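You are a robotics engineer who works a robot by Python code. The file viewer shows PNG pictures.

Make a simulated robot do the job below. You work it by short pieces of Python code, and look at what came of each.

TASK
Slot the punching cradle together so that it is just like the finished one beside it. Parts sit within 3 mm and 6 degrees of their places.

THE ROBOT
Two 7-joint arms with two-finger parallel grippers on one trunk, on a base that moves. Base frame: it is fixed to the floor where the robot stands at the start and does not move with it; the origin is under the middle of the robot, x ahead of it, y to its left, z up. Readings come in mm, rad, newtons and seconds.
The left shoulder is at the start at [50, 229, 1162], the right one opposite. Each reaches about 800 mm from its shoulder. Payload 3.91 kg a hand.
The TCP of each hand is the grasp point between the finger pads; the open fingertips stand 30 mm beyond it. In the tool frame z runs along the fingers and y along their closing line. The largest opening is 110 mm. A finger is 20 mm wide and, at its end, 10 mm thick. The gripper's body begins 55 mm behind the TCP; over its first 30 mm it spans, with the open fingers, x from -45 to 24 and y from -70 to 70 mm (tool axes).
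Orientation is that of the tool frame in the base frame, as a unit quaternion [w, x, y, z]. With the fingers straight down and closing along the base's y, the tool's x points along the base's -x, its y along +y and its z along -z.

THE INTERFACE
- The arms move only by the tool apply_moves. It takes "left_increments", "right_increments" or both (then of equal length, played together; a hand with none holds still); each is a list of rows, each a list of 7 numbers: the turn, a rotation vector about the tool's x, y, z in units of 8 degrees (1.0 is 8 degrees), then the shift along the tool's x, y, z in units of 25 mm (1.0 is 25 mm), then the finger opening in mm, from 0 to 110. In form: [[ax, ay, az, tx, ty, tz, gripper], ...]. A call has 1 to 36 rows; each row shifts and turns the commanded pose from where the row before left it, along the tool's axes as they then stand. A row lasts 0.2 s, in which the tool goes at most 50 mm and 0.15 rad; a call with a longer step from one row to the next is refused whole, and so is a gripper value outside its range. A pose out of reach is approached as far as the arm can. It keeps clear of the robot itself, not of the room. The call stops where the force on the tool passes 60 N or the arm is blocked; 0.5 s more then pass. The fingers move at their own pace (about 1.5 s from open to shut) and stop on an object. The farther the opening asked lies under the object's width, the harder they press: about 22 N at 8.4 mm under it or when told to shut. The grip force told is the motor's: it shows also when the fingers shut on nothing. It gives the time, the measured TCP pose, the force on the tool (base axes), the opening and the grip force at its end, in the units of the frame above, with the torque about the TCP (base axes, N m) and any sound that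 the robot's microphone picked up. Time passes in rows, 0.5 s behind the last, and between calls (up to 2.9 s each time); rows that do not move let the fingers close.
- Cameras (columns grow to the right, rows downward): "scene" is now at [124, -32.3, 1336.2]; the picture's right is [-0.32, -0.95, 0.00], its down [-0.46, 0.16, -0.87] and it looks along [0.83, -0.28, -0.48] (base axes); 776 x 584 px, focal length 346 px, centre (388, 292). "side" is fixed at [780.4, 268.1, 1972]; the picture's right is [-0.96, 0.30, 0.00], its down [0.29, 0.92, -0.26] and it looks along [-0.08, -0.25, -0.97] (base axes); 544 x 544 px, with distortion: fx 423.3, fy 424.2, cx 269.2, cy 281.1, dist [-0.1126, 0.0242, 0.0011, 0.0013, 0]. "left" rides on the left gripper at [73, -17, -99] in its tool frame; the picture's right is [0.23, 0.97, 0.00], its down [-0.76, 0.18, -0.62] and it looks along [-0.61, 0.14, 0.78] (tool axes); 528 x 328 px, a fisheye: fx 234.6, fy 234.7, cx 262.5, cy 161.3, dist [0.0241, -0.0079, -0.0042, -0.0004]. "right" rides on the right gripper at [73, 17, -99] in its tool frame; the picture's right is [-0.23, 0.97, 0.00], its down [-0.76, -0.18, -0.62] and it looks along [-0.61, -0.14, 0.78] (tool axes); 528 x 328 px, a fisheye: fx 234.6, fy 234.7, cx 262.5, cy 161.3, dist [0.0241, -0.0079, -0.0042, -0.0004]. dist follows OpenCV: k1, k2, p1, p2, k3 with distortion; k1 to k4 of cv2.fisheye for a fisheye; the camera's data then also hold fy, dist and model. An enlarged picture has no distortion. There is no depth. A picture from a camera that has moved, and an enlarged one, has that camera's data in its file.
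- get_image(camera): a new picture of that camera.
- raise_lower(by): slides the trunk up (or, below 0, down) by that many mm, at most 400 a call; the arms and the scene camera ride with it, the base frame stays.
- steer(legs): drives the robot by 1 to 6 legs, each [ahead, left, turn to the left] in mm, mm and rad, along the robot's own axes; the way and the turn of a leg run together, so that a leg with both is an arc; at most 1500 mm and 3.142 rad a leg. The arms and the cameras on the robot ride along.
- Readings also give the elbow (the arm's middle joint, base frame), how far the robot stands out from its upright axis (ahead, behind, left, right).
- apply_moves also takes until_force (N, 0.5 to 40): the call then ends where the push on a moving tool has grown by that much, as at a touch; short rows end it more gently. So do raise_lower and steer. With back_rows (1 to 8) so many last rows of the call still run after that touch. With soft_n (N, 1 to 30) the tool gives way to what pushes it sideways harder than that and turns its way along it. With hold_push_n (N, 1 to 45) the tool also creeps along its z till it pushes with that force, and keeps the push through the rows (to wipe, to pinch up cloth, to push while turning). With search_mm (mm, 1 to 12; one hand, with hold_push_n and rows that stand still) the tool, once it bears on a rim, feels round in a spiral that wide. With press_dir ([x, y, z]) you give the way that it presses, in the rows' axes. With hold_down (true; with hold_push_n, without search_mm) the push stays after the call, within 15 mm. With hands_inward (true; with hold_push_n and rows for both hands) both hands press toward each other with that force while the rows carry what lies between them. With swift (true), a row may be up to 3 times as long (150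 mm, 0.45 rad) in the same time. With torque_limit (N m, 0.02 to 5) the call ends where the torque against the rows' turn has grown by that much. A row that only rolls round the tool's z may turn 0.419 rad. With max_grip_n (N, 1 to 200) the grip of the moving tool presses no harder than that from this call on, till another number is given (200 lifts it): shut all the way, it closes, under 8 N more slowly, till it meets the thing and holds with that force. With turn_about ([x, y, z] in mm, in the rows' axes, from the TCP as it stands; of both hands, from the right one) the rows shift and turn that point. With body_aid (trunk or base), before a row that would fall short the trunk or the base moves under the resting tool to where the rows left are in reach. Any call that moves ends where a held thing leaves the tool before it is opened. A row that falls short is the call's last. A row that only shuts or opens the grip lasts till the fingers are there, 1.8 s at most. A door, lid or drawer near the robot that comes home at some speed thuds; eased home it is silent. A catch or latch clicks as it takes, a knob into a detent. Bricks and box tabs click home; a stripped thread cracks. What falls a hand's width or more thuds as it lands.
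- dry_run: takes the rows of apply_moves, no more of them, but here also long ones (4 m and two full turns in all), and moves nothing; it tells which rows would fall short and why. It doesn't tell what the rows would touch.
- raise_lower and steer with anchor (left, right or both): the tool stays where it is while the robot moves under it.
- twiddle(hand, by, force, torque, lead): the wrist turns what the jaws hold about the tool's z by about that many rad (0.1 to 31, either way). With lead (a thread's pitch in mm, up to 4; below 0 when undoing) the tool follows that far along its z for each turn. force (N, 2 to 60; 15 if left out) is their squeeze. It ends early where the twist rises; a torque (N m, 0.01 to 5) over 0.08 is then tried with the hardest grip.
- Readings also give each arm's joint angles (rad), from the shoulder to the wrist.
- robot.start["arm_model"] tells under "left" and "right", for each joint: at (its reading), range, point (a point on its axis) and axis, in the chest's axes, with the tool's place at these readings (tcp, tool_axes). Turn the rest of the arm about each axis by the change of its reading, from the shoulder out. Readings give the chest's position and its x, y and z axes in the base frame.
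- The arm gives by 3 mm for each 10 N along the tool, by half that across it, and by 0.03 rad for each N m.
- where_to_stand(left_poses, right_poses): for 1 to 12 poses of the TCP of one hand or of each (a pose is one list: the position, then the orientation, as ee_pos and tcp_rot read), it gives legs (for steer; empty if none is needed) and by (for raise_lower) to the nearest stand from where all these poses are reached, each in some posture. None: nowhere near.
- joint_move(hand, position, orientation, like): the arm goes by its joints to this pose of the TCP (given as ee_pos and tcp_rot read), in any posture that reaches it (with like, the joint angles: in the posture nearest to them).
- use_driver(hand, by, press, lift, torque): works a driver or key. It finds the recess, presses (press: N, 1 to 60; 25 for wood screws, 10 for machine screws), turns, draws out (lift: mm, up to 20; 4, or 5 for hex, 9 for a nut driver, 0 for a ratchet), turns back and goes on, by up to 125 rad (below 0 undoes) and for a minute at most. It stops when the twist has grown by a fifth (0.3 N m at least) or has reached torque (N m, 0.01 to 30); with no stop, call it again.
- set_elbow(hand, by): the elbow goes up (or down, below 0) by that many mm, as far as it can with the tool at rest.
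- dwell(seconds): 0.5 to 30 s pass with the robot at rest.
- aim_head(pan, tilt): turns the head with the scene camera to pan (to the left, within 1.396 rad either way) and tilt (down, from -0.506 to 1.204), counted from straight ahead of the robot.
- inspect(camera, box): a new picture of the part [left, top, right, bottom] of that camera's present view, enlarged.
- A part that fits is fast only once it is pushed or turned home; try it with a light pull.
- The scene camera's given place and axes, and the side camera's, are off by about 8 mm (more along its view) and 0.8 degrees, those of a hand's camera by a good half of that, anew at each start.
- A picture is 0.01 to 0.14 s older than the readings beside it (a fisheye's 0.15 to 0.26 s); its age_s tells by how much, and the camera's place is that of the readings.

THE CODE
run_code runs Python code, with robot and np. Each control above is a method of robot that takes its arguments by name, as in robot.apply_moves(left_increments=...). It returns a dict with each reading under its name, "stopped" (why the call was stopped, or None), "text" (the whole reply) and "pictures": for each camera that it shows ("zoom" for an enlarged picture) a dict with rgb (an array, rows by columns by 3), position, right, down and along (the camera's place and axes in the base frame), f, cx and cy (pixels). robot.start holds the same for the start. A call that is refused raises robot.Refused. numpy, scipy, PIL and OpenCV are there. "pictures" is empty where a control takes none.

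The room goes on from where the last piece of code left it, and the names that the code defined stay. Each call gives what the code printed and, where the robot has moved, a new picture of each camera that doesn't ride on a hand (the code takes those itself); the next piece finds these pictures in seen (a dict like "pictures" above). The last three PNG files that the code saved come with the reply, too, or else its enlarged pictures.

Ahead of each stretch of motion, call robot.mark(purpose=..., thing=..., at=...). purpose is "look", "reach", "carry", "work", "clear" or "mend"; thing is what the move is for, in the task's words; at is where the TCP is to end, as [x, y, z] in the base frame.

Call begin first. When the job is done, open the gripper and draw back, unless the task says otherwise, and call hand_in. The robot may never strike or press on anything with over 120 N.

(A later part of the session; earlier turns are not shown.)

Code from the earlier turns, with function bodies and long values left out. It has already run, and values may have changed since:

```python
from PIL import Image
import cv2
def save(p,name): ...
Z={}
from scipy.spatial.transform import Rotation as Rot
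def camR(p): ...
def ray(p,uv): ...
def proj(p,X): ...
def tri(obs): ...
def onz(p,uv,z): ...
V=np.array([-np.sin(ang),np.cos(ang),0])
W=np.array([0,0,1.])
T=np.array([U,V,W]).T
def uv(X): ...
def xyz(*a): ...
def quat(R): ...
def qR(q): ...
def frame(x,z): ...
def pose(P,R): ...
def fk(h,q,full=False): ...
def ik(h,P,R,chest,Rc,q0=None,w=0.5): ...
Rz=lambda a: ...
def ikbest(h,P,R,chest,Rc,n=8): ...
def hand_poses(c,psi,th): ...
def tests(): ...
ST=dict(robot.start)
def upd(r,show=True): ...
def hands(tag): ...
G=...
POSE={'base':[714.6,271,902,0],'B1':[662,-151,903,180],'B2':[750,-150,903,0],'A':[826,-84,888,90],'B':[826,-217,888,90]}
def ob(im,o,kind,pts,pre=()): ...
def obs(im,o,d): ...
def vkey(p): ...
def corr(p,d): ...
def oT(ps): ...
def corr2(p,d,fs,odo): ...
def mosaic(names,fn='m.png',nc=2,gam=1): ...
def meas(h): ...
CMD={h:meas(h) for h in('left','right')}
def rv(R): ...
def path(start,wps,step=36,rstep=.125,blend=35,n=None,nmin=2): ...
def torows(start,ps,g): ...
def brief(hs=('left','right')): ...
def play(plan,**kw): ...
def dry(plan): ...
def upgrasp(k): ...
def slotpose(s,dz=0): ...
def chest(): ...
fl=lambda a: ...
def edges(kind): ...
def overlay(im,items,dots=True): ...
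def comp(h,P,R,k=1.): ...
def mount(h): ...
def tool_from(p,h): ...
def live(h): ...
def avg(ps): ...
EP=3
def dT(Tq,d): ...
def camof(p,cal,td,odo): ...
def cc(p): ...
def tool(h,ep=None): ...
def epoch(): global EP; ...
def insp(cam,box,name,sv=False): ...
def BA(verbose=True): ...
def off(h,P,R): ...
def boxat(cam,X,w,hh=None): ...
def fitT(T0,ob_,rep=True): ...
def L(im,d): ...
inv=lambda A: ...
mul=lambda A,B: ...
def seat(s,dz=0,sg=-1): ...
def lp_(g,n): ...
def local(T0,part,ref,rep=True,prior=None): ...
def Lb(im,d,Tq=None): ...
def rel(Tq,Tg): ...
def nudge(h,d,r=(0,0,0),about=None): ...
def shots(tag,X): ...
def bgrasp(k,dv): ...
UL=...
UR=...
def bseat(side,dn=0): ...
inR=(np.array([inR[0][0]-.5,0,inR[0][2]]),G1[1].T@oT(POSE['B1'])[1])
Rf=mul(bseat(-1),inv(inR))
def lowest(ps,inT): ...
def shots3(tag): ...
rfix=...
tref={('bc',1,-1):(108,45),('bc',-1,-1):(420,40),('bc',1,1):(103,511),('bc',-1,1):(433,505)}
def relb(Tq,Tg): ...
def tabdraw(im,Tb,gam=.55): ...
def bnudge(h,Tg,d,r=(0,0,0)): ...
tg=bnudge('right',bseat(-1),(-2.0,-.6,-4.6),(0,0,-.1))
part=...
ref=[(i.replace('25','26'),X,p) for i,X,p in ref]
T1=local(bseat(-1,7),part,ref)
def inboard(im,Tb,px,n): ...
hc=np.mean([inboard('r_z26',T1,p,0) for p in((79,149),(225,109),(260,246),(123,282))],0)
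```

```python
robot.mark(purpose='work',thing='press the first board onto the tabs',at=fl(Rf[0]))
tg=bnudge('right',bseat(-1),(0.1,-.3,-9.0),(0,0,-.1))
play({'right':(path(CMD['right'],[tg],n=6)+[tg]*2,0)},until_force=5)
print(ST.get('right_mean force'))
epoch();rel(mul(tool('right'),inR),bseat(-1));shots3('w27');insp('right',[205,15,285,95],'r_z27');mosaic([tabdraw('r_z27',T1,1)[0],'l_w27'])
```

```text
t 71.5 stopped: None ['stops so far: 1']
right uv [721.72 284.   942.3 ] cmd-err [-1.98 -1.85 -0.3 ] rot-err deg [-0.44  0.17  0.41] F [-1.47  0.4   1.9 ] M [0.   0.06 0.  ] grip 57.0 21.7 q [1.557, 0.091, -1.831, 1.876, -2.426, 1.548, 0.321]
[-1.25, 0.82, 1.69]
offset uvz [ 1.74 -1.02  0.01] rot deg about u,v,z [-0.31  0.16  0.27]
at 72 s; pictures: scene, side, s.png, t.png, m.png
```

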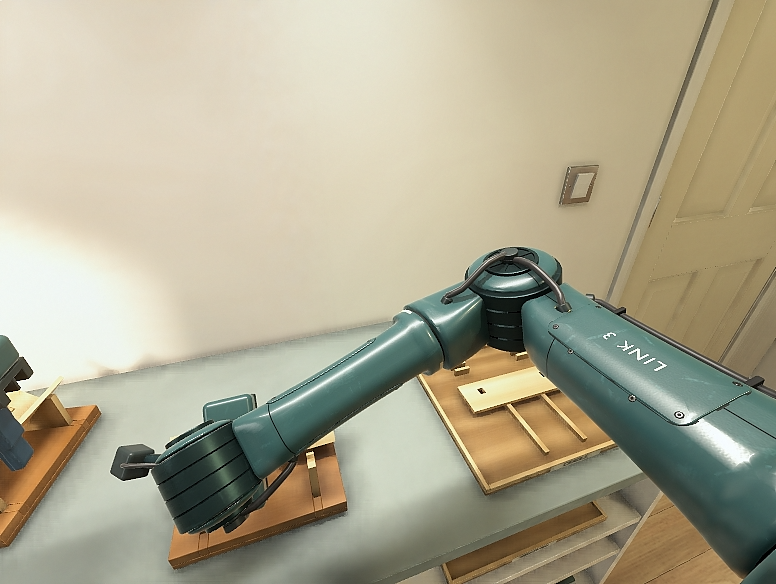

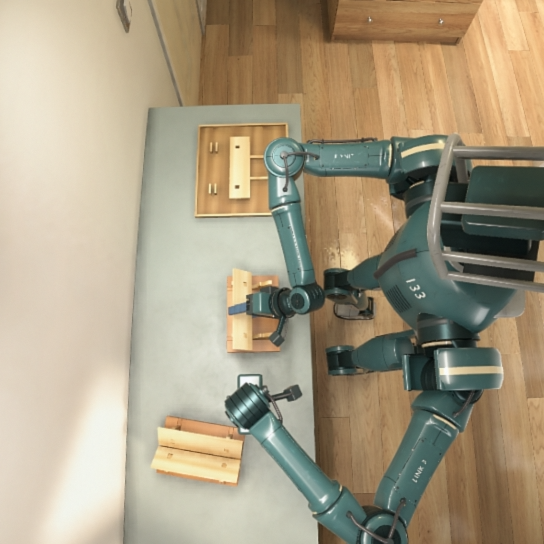

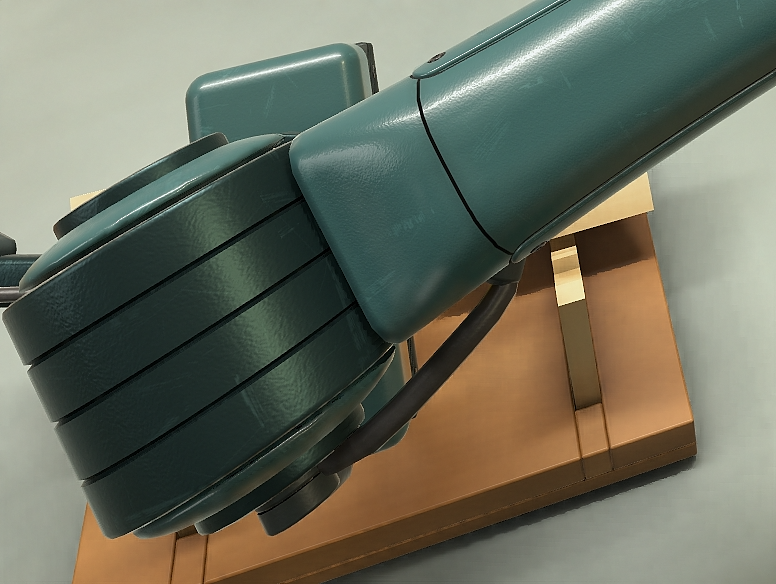

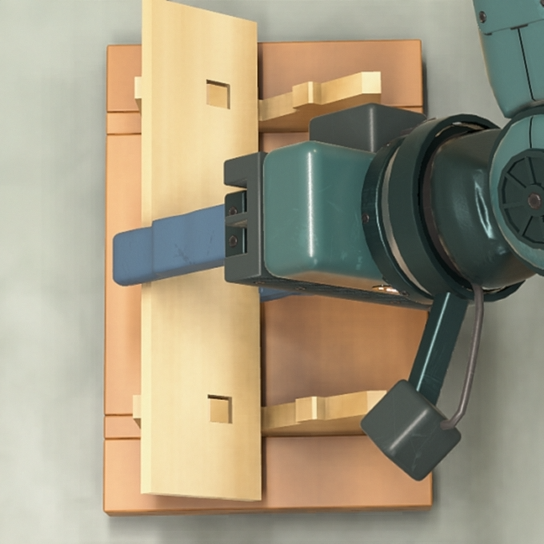

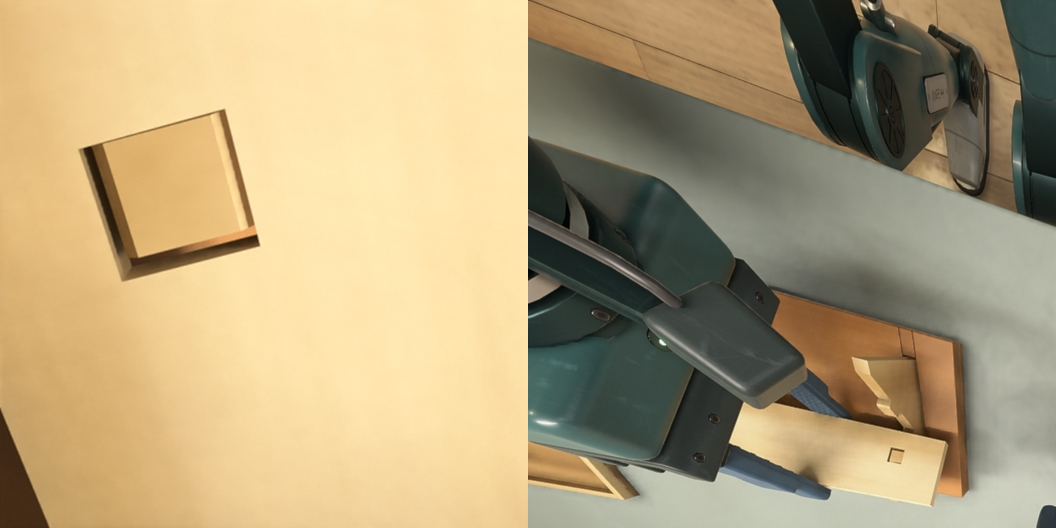

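```python
part=L('r_w27',rfix)+L('t_w27',{('wc',1,-1):(261,501),('wc',-1,-1):(152,494),('wb',-1,-1):(141,493),('wc',1,1):(258,23),('h',-1,-1,1):(208,394),('h',-1,1,1):(232,397),('h',-1,1,-1):(232,424),('h',-1,-1,-1):(208,422),('h',1,-1,1):(207,79),('h',1,1,1):(230,85),('h',1,1,-1):(230,109),('h',1,-1,-1):(207,105)})+L('s_w27',{('wc',1,1):(654,209),('wc',-1,-1):(70,196)})+L('l_w27',{('wc',1,-1):(416,441),('wc',-1,-1):(405,508)})
ref=[(i.replace('26','27'),X,p) for i,X,p in ref]
T1=local(bseat(-1,0),part,ref);relb(T1,bseat(-1))
G2=bgrasp('B2',-54);in2=mul(inv(G2),oT(POSE['B2']))
edge=(np.array([-29+6,0,-3.]),frame([0,1,0],[1,0,0]))
def boardT(c,psi,th): return xyz(*c),T@Rz(np.radians(1.06+psi))@Rot.from_euler('Y',th,degrees=True).as_matrix()
ql=[1.8,.3,-2,2.2,-2.3,1.5,-2.4]
print('final',ik('left',*mul(bseat(1),edge),*chest(),ql,w=3),ik('left',*mul(bseat(1,50),edge),*chest(),ql,w=3))
for c,psi,th in(((720,260,1000),0,25),((730,260,1000),0,30),((730,260,1000),0,35),((730,260,1000),0,45),((730,220,1000),0,35)):
    B=boardT(c,psi,th);print(c,psi,th)
    for h,Tq,q0 in(('right',mul(B,inv(in2)),[1.7,.5,-1.8,1.5,-1.2,1.6,-.7]),('left',mul(B,edge),ql),('left',mul(B,(edge[0]-[50,0,0],edge[1])),ql)):
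        q,e,mg=ik(h,*Tq,*chest(),q0,w=3);print('  ',h,q,round(e,1),round(mg,2),uv(chest()[0]+chest()[1]@fk(h,q,True)[2][3]).round())
```

```text
res [-0.6 -0.3  0.2 -0.1  0.2  0.5 -0.8  0.8  0.6 -0.7  0.5 -0.6 -1.4 -1.2 -0.3  1.1 -0.6 -0.8 -0.3  0.8  0.3  0.4  0.5 -0.  -0.2 -0.4 -0.4  0.4  0.5 -0.5  0.6
  0.5 -0.3 -0.4 -0.4 -0.2 -0.3  0.7  2.   1.3 -2.5 -1.9  0.1 -0.1  0.9 -0.5  1.5  0.5 -1.2  0.7 -0.6 -1.6  0.5  0.1  0.7  1.2 -0.8  0.9 -1.2  0.1  0.6 -0.2] 
sd [0.26 0.18 0.4  0.18 0.56 0.11]
board offset (down-slope, length, normal) [-0.37  0.95  0.03] rot [-0.04 -0.53  0.2 ]
  hole 1 [-0.55  0.97  0.05]
  hole -1 [-0.09  0.97  0.15]
final (array([ 1.95,  0.17, -2.21,  2.27, -2.34,  1.36, -2.39]), np.float64(0.0554714268245103), np.float64(0.24816711029281802)) (array([ 2.03,  0.24, -2.17,  2.19, -2.25,  1.27, -2.55]), np.float64(0.0383891532913668), np.float64(0.3201233387659306))
(720, 260, 1000) 0 25
   right [ 1.81  0.16 -1.87  1.2  -0.9   1.67 -0.62] 0.0 0.34 [ 628.  -29. 1228.]
   left [ 2.1   0.02 -2.25  2.26 -2.45  1.54 -2.22] 0.1 0.25 [ 596.  449. 1307.]
   left [ 2.2  -0.05 -2.17  2.39 -2.3   1.6  -2.12] 0.1 0.13 [ 578.  427. 1335.]
(730, 260, 1000) 0 30
   right [ 1.78  0.1  -1.9   1.03 -0.84  1.76 -0.7 ] 0.1 0.24 [ 631.  -10. 1219.]
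   left [ 2.1   0.09 -2.21  2.23 -2.39  1.44 -2.34] 0.1 0.29 [ 596.  472. 1307.]
   left [ 2.21  0.05 -2.13  2.35 -2.26  1.5  -2.26] 0.1 0.16 [ 578.  458. 1338.]
(730, 260, 1000) 0 35
   right [ 1.75  0.05 -1.92  0.92 -0.78  1.84 -0.75] 0.1 0.16 [ 633.    4. 1210.]
   left [ 2.1   0.14 -2.17  2.21 -2.31  1.37 -2.42] 0.0 0.3 [ 593.  487. 1309.]
   left [ 2.21  0.12 -2.09  2.33 -2.18  1.42 -2.37] 0.1 0.18 [ 575.  479. 1340.]
(730, 260, 1000) 0 45
   right [ 1.74 -0.1  -2.2   0.65 -0.48  1.99 -0.91] 0.4 0.02 [ 630.   48. 1203.]
   left [ 2.11  0.22 -2.1   2.15 -2.11  1.26 -2.62] 0.0 0.36 [ 589.  510. 1310.]
   left [ 2.2   0.23 -2.    2.25 -1.99  1.32 -2.6 ] 0.0 0.26 [ 572.  514. 1336.]
(730, 220, 1000) 0 35
   right [ 1.78  0.17 -1.95  1.03 -0.78  1.83 -0.78] 0.1 0.18 [ 630.  -31. 1218.]
   left [ 2.08  0.02 -2.11  2.11 -2.24  1.39 -2.43] 0.0 0.41 [ 597.  450. 1305.]
   left [ 2.19  0.   -2.03  2.22 -2.12  1.44 -2.37] 0.0 0.3 [ 579.  442. 1335.]
at 72 s; pictures: none, as the robot has not moved
```

```python
P,R=CMD['right'];back=(P-R[:,2]*1.5,R);out=(P-R[:,2]*45+W*22,R)
robot.mark(purpose='clear',thing='first board',at=fl(out[0]))
play({'right':([back],69)})
robot.mark(purpose='reach',thing='second board of the punching cradle',at=fl(G2[0]))
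mid=R@Rot.from_rotvec(rv(R.T@G2[1])*.12).as_matrix()
pr=path(CMD['right'],[(P-R[:,2]*30,R),(xyz(690,275,1025),mid),(G2[0]+W*85,G2[1]),(G2[0]+W*26+xyz(-1,1,0),G2[1])],blend=25,step=40,rstep=.135);pr+=pr[-1:]
for p in pr[:9]: print(uv(p[0]+p[1]@[-10,-46,30]).round(),uv(p[0]+p[1]@[-10,35,30]).round())
play({'right':(pr,[69]*8+[76]*(len(pr)-8))})
epoch();off('right',*G2)
insp('right',[150,0,380,200],'r_w28');insp('left',boxat('left',xyz(725,290,920),120),'l_w28');mosaic([overlay('r_w28',['B2']),'l_w28'])
insp('scene',[150,382,370,547],'s_w28');Image.fromarray(overlay('s_w28',[('board',bseat(-1)),'base',('up',UL),('up',UR)])).save('s.png');insp('side',[210,269,298,357],'t_w28',1)
```

```text
t 72.3 stopped: None ['stops so far: 1']
right uv [722.24 283.63 942.3 ] cmd-err [-0.39 -2.19 -1.36] rot-err deg [-0.03 -0.13  0.38] F [ 0.18 -0.26 -0.4 ] M [-0.01 -0.01 -0.01] grip 69.3 0.1 q [1.555, 0.096, -1.831, 1.881, -2.431, 1.545, 0.326]
[706. 276. 895.] [763. 276. 953.]
[692. 275. 913.] [749. 275. 970.]
[680. 269. 950.] [ 741.  269. 1004.]
[675. 249. 971.] [ 739.  250. 1021.]
[677. 212. 969.] [ 743.  213. 1016.]
[680. 174. 967.] [ 748.  175. 1010.]
[682. 136. 965.] [ 753.  137. 1004.]
[685.  98. 963.] [758.  99. 999.]
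[688.  61. 962.] [762.  62. 993.]
t 76.5 stopped: None ['stops so far: 1']
right uv [ 757.99 -206.09  925.4 ] cmd-err [ 2.7  -3.78  1.37] rot-err deg [-0.14 -0.18  0.07] F [ 0.04  0.22 -0.1 ] M [-0.01 -0.01 -0.03] grip 76.0 0.1 q [1.541, 1.171, -1.676, 1.471, -1.574, 1.438, -1.281]
right est [ 757.84 -205.94  925.74] off target [ 1.56 -2.63 27.71] [-0.2  -0.2   0.08] | est-cmd [ 2.56 -3.63  1.71] [-0.2  -0.2   0.08]
at 76 s; pictures: scene, side, m.png, s.png, t_w28.png
```

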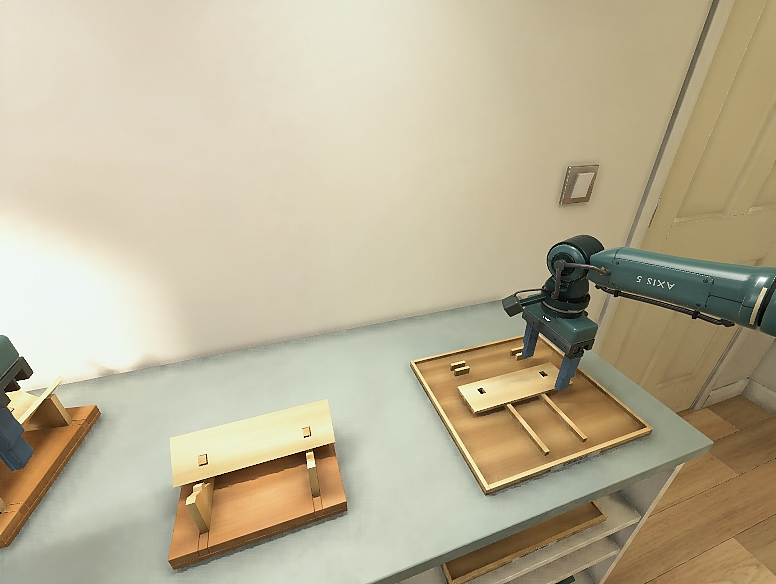

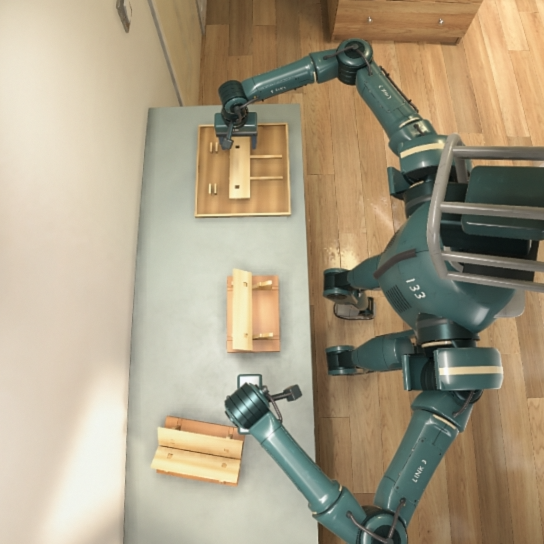

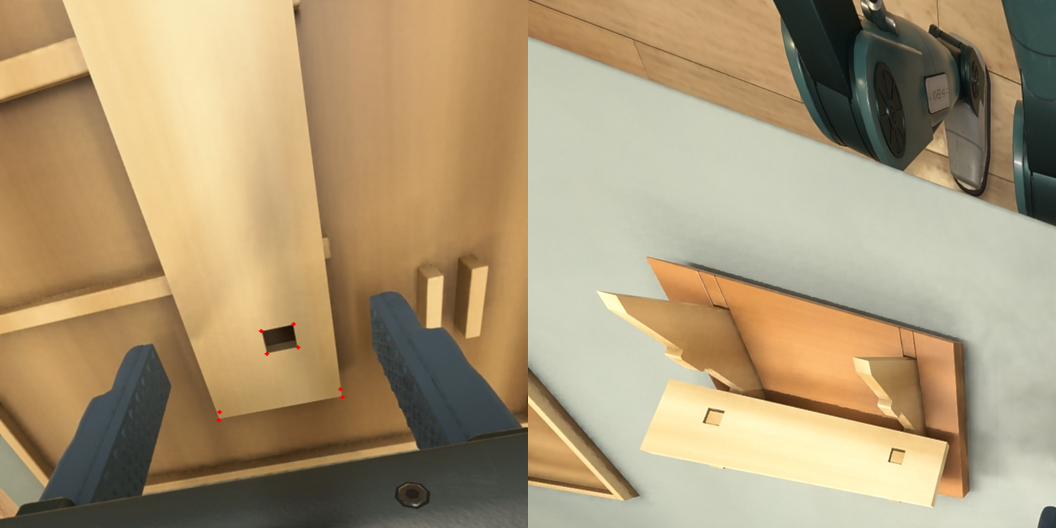

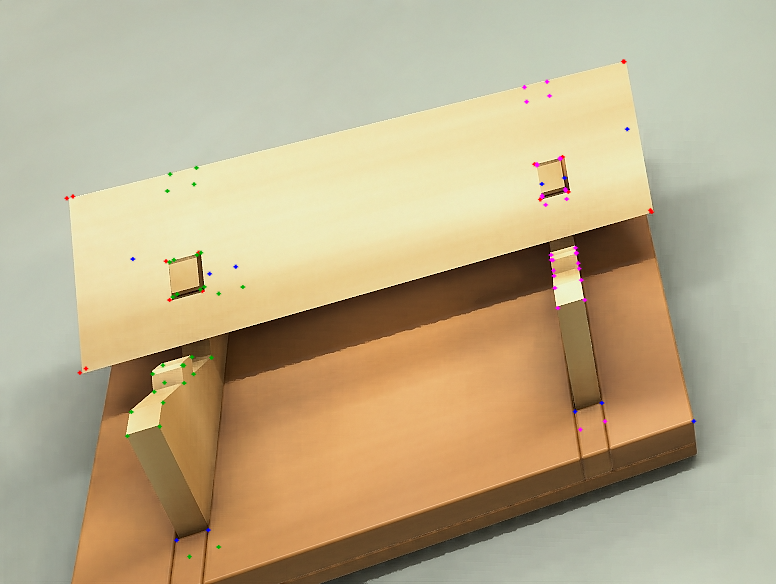

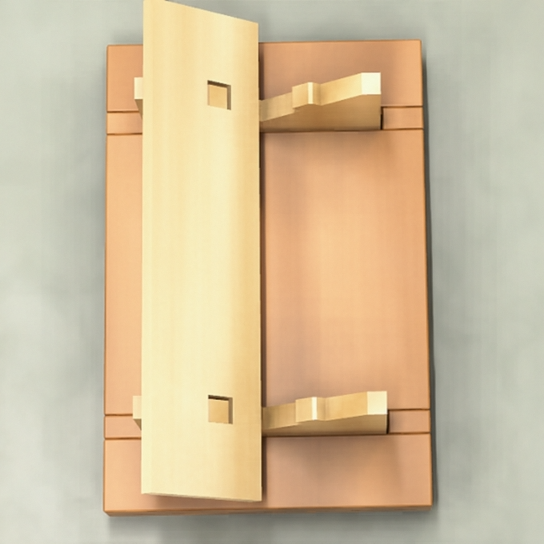

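```python
pr=path(CMD['right'],[(G2[0]+xyz(-1.8,1.5,0),G2[1])],n=6)
play({'right':(pr,[76,76,76,76,70,70])},until_force=6)
epoch();off('right',*G2)
d=uv(tool('right')[0]-G2[0])
if np.linalg.norm(ST['right_ft_force'])<2.5 and abs(d).max()<3:
    tg=nudge('right',(-.6*d[0],0,0));play({'right':([tg,tg],[65,0])})
epoch();off('right',*G2)
inR=mul(inv(tool('right')),oT(POSE['B2']));print(inR[0]);inR=(np.array([inR[0][0],0,inR[0][2]]),in2[1])
BH=boardT((722,240,1000),0,25);Rh=mul(BH,inv(inR));Lp=mul(BH,edge);Lpre=(Lp[0]-Lp[1][:,2]*52,Lp[1])
P,R=CMD['right']
pr=[(P+W*z,R) for z in(2,7)]+path((P+W*7,R),[(P+W*55,R),Rh],step=32,blend=26);pr+=pr[-1:]
Pl,Rl=CMD['left'];mid=Rl@Rot.from_rotvec(rv(Rl.T@Lpre[1])*.55).as_matrix()
pl=path(CMD['left'],[(xyz(652,365,1045),mid),Lpre],n=len(pr)-1,blend=60);pl+=pl[-1:]
print(len(pr),max(np.linalg.norm(r[:3])*8*np.pi/180 for r in torows(CMD['left'],pl,30)))
for a,b in zip(pr,pl):
    B=inv(mul(a,inR));X=np.array([B[0]+B[1]@(b[0]+b[1]@[x,y,30]) for x in(-10,10) for y in(-26,0,26)])
    print(round(np.linalg.norm(np.maximum(abs(X-[0,0,-3])-[29,100,3],0),axis=1).min()),end=' ')
dry({'right':(pr+pr[-1:]*3,0),'left':(pl+[Lp,mul(bseat(1,30),edge),mul(bseat(1),edge)],32)})
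```

```text
t 78.1 stopped: None ['stops so far: 1']
right uv [ 756.44 -204.04  899.1 ] cmd-err [ 1.96 -2.23  1.07] rot-err deg [-0.14 -0.18  0.07] F [ 0.08  0.44 -0.3 ] M [-0.01  0.01  0.02] grip 70.0 0.1 q [1.489, 1.164, -1.688, 1.464, -1.587, 1.375, -1.278]
right est [ 756.04 -204.12  898.87] off target [-0.25 -0.81  0.84] [-0.18 -0.17  0.15] | est-cmd [ 1.55 -2.31  0.84] [-0.18 -0.17  0.15]
t 79.1 stopped: None ['stops so far: 1']
right uv [ 756.44 -204.04  898.7 ] cmd-err [ 1.81 -2.23  0.67] rot-err deg [-0.14 -0.18  0.07] F [ 0.24 -0.45  0.7 ] M [ 0.03 -0.   -0.03] grip 57.3 21.8 q [1.489, 1.164, -1.688, 1.464, -1.588, 1.375, -1.278]
right est [ 756.06 -204.08  898.49] off target [-0.23 -0.76  0.46] [-0.19 -0.17  0.14] | est-cmd [ 1.42 -2.26  0.46] [-0.19 -0.17  0.14]
[54.82  0.32 18.77]
20 0.11220927893196161
536 526 512 494 468 426 383 340 296 253 208 163 118 75 37 25 19 17 16 16 every row is in reach
at 79 s; pictures: scene, side
```

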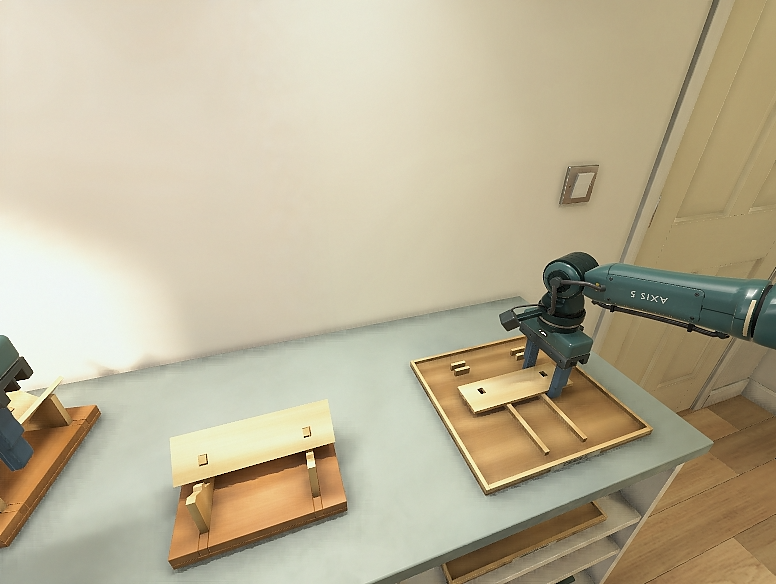

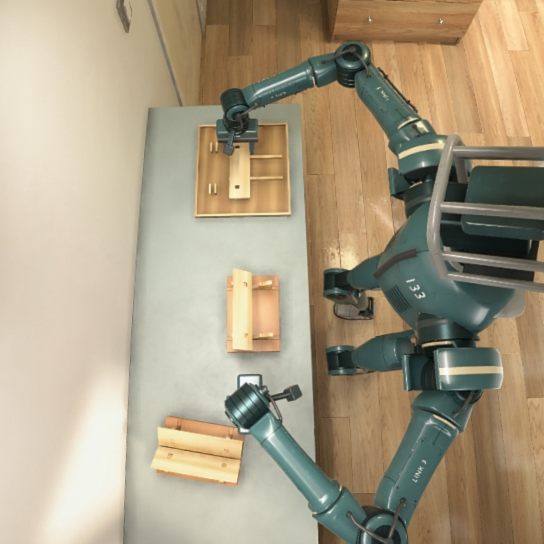

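```python
midr=R@Rot.from_rotvec(rv(R.T@Rh[1])*.42).as_matrix();m_=P+(Rh[0]-P)*.42;m_[2]=Rh[0][2]-2
pr=[(P+W*z,R) for z in(2,7)]+path((P+W*7,R),[(P+W*50,R),(m_,midr),Rh],step=32,blend=40);pr+=pr[-1:]
pl=path(CMD['left'],[(xyz(650,365,1045),mid),Lpre],n=len(pr)-1,blend=60);pl+=pl[-1:]
insp('right',[150,0,380,200],'r_w30')
robot.mark(purpose='carry',thing='second board, to pass it to the left hand by its upper edge',at=fl(Rh[0]))
play({'right':(pr,0),'left':(pl,32)})
epoch();off('right',*Rh);off('left',*Lpre)
B2=mul(tool('right'),inR)
insp('right',[150,0,380,200],'r_w31');insp('left',[170,0,370,200],'l_w31');mosaic(['r_w30','r_w31','l_w31',overlay('l_w31',[('board',B2)],0)])
insp('scene',boxat('scene',BH[0],240),'s_w31',1);insp('side',boxat('side',BH[0],110),'t_w31',1)
```

```text
t 83.4 stopped: None ['stops so far: 1']
right uv [ 731.36  184.25 1015.2 ] cmd-err [ 0.42 -1.09 -1.81] rot-err deg [ 0.01 -0.12  0.33] F [ 0.19  0.06 -0.1 ] M [-0.03  0.01 -0.01] grip 57.3 21.9 q [1.627, 0.258, -1.574, 1.244, -1.154, 1.836, -0.543]
left uv [ 650.74  238.02 1029.6 ] cmd-err [-2.04 -0.7   0.62] rot-err deg [-0.21 -0.03 -0.16] F [ 0.42  0.33 -0.4 ] M [-0.   -0.02 -0.03] grip 31.8 0.0 q [2.07, -0.03, -2.066, 2.33, -2.33, 1.716, -2.238]
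right est [ 731.42  183.97 1015.11] off target [ 0.47 -1.37 -1.9 ] [-0.01 -0.09  0.29] | est-cmd [ 0.47 -1.37 -1.9 ] [-0.01 -0.09  0.29]
left est [ 651.25  237.44 1029.18] off target [-1.52 -1.28  0.2 ] [-0.25 -0.02 -0.19] | est-cmd [-1.52 -1.28  0.2 ] [-0.25 -0.02 -0.19]
at 83 s; pictures: scene, side, m.png, s_w31.png, t_w31.png
```

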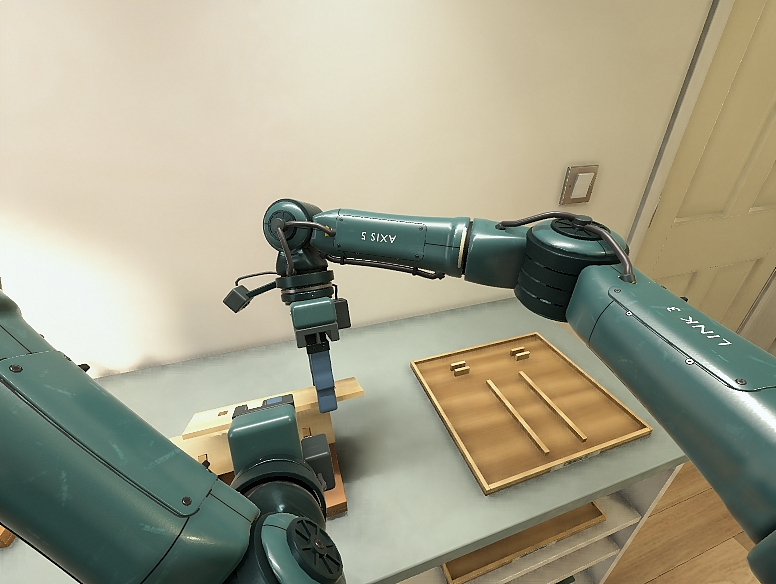

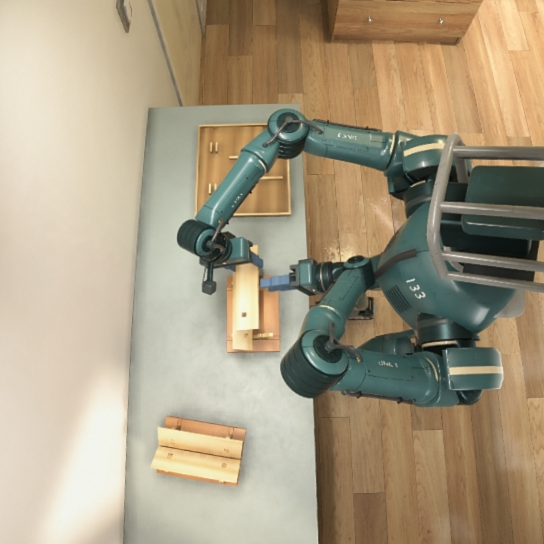

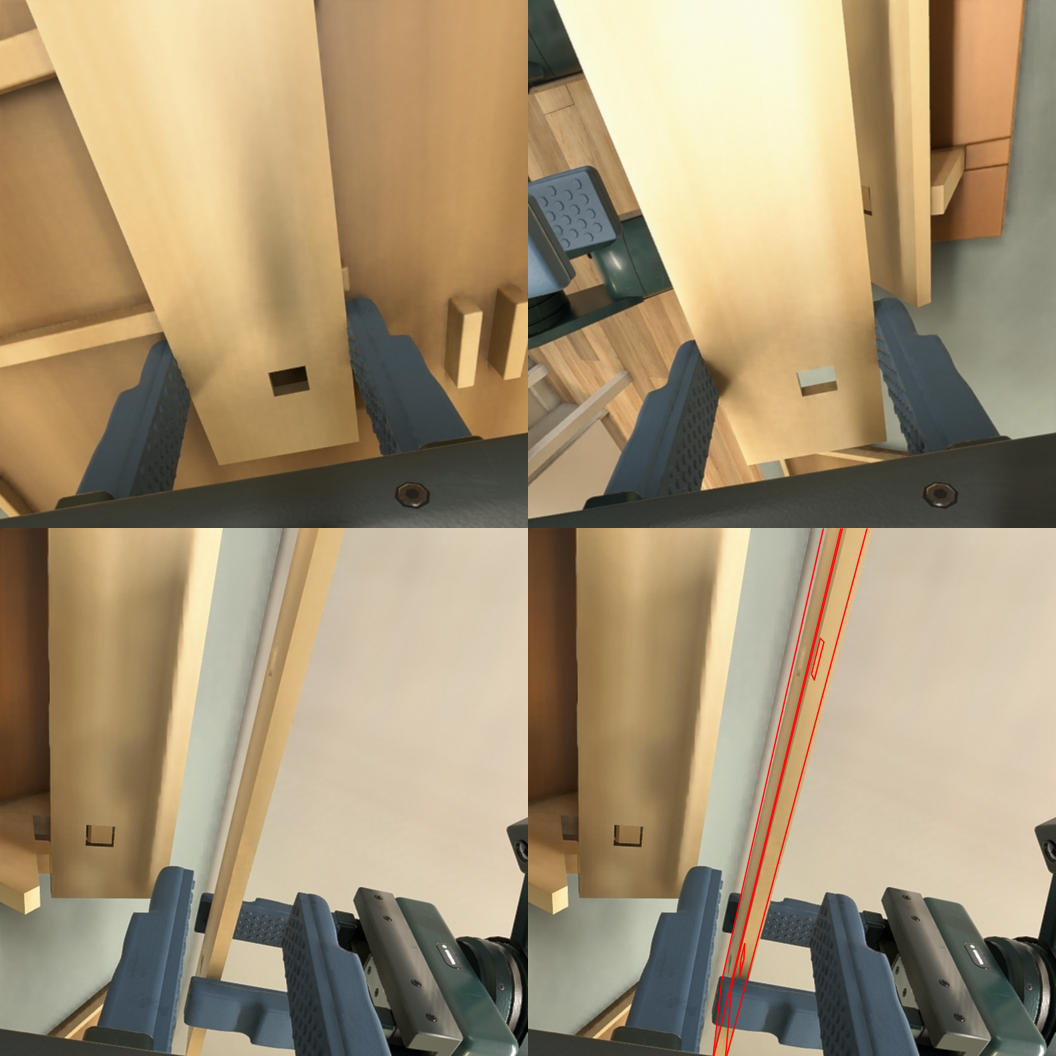

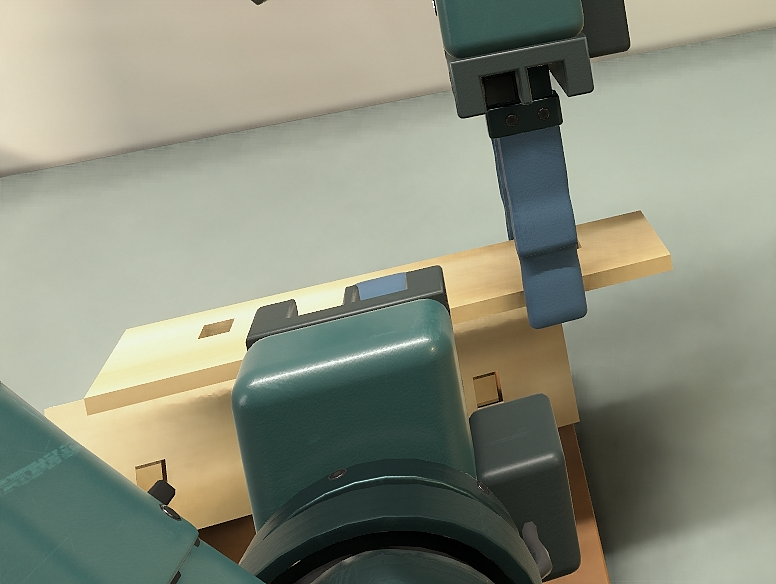

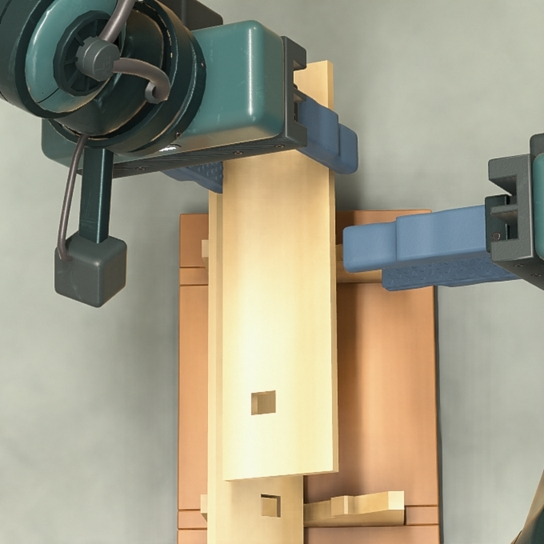

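```python
B2=local(B2,L('s_w31',{('wc',1,1):(125,329),('wc',-1,1):(84,398),('wb',-1,1):(86,415),('wc',1,-1):(640,210),('wc',-1,-1):(672,254),('wb',-1,-1):(671,270)})+L('t_w31',{('wc',1,1):(223,480),('wc',-1,1):(333,472),('wc',-1,-1):(327,60)})+L('r_w31',{('wc',1,-1):(358,441),('wc',-1,-1):(219,465),('h',-1,1,1):(305,365),('h',-1,-1,1):(268,373)}),Lb('t_w31',{('bc',1,-1):(181,213)}),prior=[1,1,1,.3,.3,.3]);rel(B2,BH)
Lp=mul(B2,edge);print('in tool',mul(inv(tool('left')),Lp)[0])
robot.mark(purpose='reach',thing='second board, by its upper edge',at=fl(Lp[0]))
tg=(Lp[0]+xyz(.5,1,0),Lp[1])
pl=path(CMD['left'],[(tg[0]-tg[1][:,2]*38,tg[1]),tg],step=16,blend=6)
play({'left':(pl,[32]*(len(pl)-3)+[27,22,18])})
epoch();d=mul(inv(tool('left')),Lp);print('in tool',d[0],np.degrees(rv(d[1])))
if np.linalg.norm(ST['left_ft_force'])<3 and abs(d[0]).max()<2.8:
    P,R=CMD['left'];Pg=P+R[:,1]*d[0][1]*.6
    play({'left':([(Pg,R),(Pg,R)],[13,0])});brief(['right'])
epoch();insp('right',[100,0,380,200],'r_w33');insp('left',[170,0,370,200],'l_w33');mosaic(['r_w33','l_w33']);insp('scene',boxat('scene',BH[0],240),'s_w33',1);insp('side',boxat('side',BH[0],110),'t_w33',1)
```

```text
res [ 0.7  0.2 -0.8  0.1  0.7  0.3 -0.2  0.1 -2.1  0.4  1.1 -0.5 -0.1  0.7 -0.2 -1.2  0.4  0.6  0.5  0.3  0.2  0.  -0.2  0.4 -0.3 -0.3 -0.1  0.2] 
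sd [0.35 0.25 0.32 0.1  0.22 0.14]
offset uvz [ 0.58 -2.41 -0.9 ] rot deg about u,v,z [ 0.32 -0.05  0.13]
in tool [-0.99 -0.16 54.35]
t 84.9 stopped: None ['stops so far: 1']
left uv [ 701.56  236.45 1005.7 ] cmd-err [ 0.59 -1.65 -0.38] rot-err deg [-0.14 -0.22 -0.07] F [-0.26 -0.18  0.4 ] M [ 0.04 -0.01  0.01] grip 17.7 0.1 q [2.032, -0.012, -2.183, 2.19, -2.438, 1.581, -2.286]
in tool [ 0.76  0.84 -1.03] [0.18 0.14 0.17]
t 85.9 stopped: None ['stops so far: 1']
left uv [ 701.66  236.47 1005.7 ] cmd-err [ 0.48 -1.63 -0.83] rot-err deg [-0.14 -0.22 -0.07] F [0.37 0.53 1.5 ] M [0.02 0.04 0.01] grip 5.5 22.0 q [2.032, -0.012, -2.183, 2.19, -2.438, 1.58, -2.288]
right uv [ 731.42  184.06 1014.8 ] cmd-err [ 0.47 -1.28 -2.21] rot-err deg [-0.06 -0.21  0.34] F [-0.44 -0.97 -0.6 ] M [-0.03  0.01 -0.01] grip 57.3 22.1 q [1.627, 0.258, -1.574, 1.244, -1.155, 1.836, -0.543]
at 86 s; pictures: scene, side, m.png, s_w33.png, t_w33.png
```

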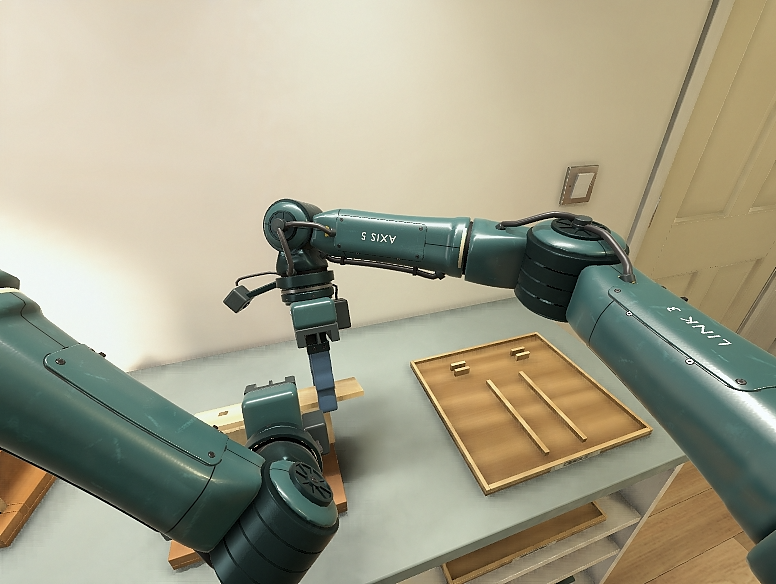

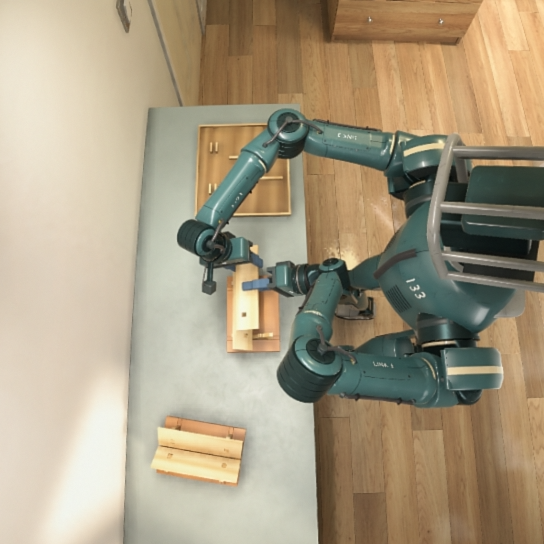

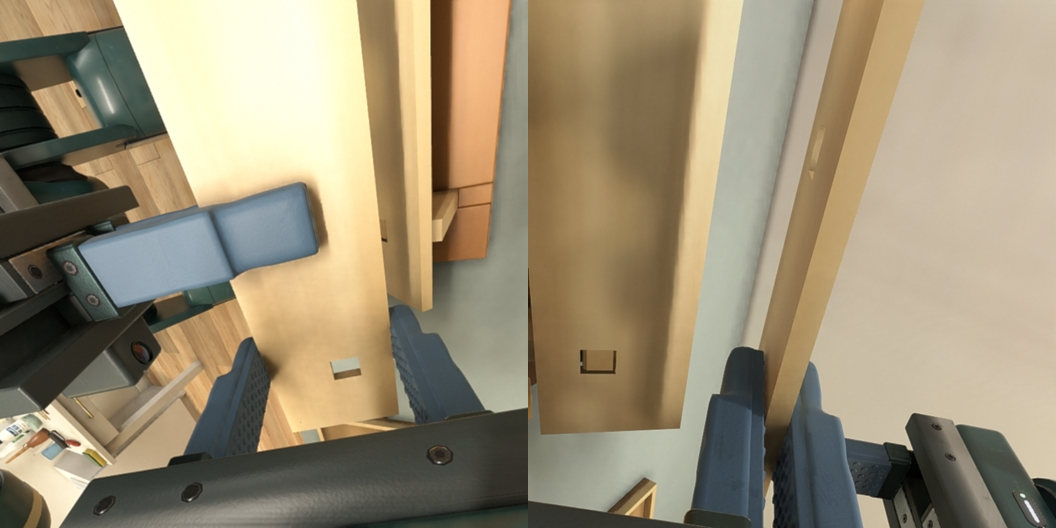

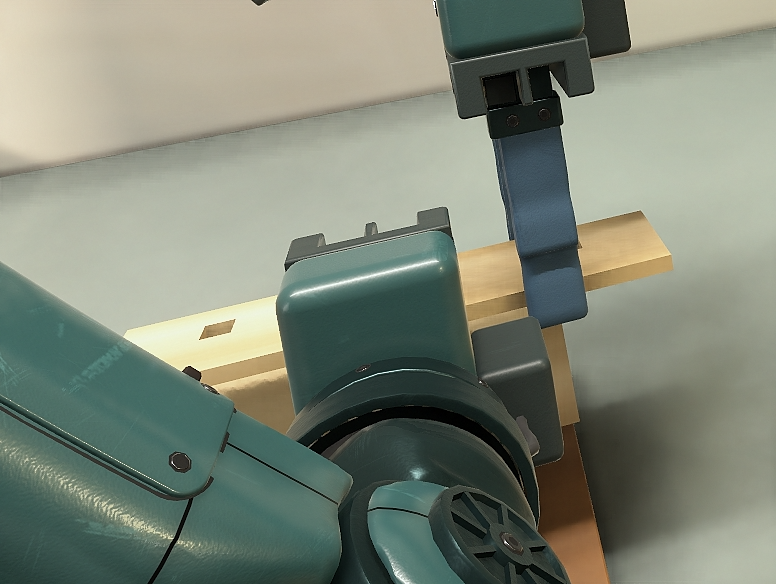

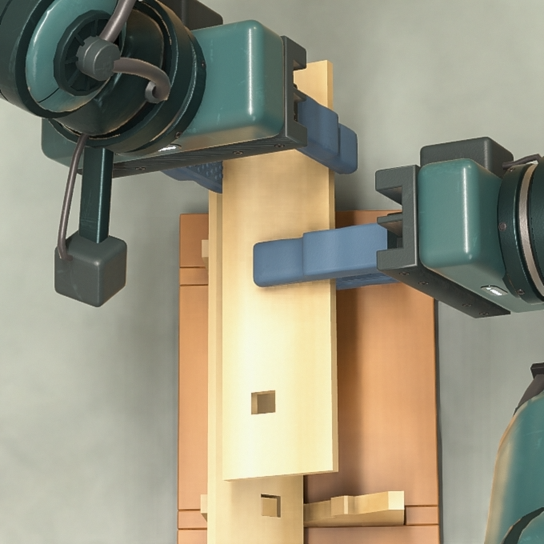

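```python
inL=mul(inv(avg([tool('left'),tool('left',EP-1)])),B2);print(inL[0],np.degrees(rv(inL[1]@edge[1])))
inL=(np.array([inL[0][0],3,inL[0][2]]),inL[1])
S2=bseat(1);hov=bseat(1,11.5);hov=(hov[0]-hov[1][:,0]*2.2,hov[1])
Lh=mul(hov,inv(inL));Lf=mul(S2,inv(inL));print(uv(Lh[0]))
P,R=CMD['right'];Rb=(P-R[:,2]*50-V*15,R)
pl=[CMD['left']]*2+path(CMD['left'],[(Lh[0]+W*36,Lh[1]),Lh],step=20,rstep=.09,blend=18);pl+=pl[-1:]*2
pr=path(CMD['right'],[Rb],n=5);pr+=[Rb]*(len(pl)-len(pr))
robot.mark(purpose='carry',thing='second board to the near slope of the uprights',at=fl(Lf[0]))
play({'right':([CMD['right']],84)})
play({'right':(pr,84),'left':(pl,0)})
epoch();relb(mul(tool('left'),inL),S2)
def shots4(tag):
    insp('right',[170,0,350,130],'r_'+tag);insp('left',[170,0,370,200],'l_'+tag);insp('side',[205,264,303,362],'t_'+tag);insp('scene',[150,382,370,547],'s_'+tag)
    insp('right',boxat('right',S2[0]+S2[1]@[7,-65,0],60),'rz_'+tag);insp('left',[210,0,330,110],'lz_'+tag)
    mosaic(['r_'+tag,'l_'+tag,'rz_'+tag,'lz_'+tag]);save(Z['s_'+tag],'s.png');save(Z['t_'+tag],'t.png')
shots4('w34')
```

```text
[ 0.8   3.72 21.93] [0.18 0.15 0.17]
[679.05 275.85 952.77]
t 86.7 stopped: None ['stops so far: 1']
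right uv [ 731.51  184.08 1014.9 ] cmd-err [ 0.57 -1.25 -2.11] rot-err deg [ 0.1  -0.18  0.31] F [-0.5  1.   0.3] M [ 0.02  0.01 -0.01] grip 84.6 0.1 q [1.627, 0.258, -1.574, 1.244, -1.155, 1.836, -0.543]
t 89.4 stopped: None ['stops so far: 1']
right uv [ 752.77  169.3  1060.3 ] cmd-err [ 0.7  -1.43 -2.03] rot-err deg [-0.06 -0.21  0.34] F [-0.68 -0.51 -0.4 ] M [ 0.01 -0.03 -0.01] grip 84.6 0.0 q [1.78, 0.23, -1.695, 1.115, -1.016, 1.871, -0.656]
left uv [678.45 272.68 955.  ] cmd-err [-0.6  -3.16  2.23] rot-err deg [-0.07 -0.01  0.04] F [-0.68  0.53  1.3 ] M [-0.    0.05 -0.02] grip 5.1 22.0 q [1.965, 0.183, -2.183, 2.25, -2.316, 1.347, -2.424]
board offset (down-slope, length, normal) [-2.46 -3.1  12.25] rot [-0.09  0.01 -0.12]
  hole 1 [-2.33 -3.13 12.14]
  hole -1 [-2.59 -3.13 12.35]
at 89 s; pictures: scene, side, m.png, s.png, t.png
```

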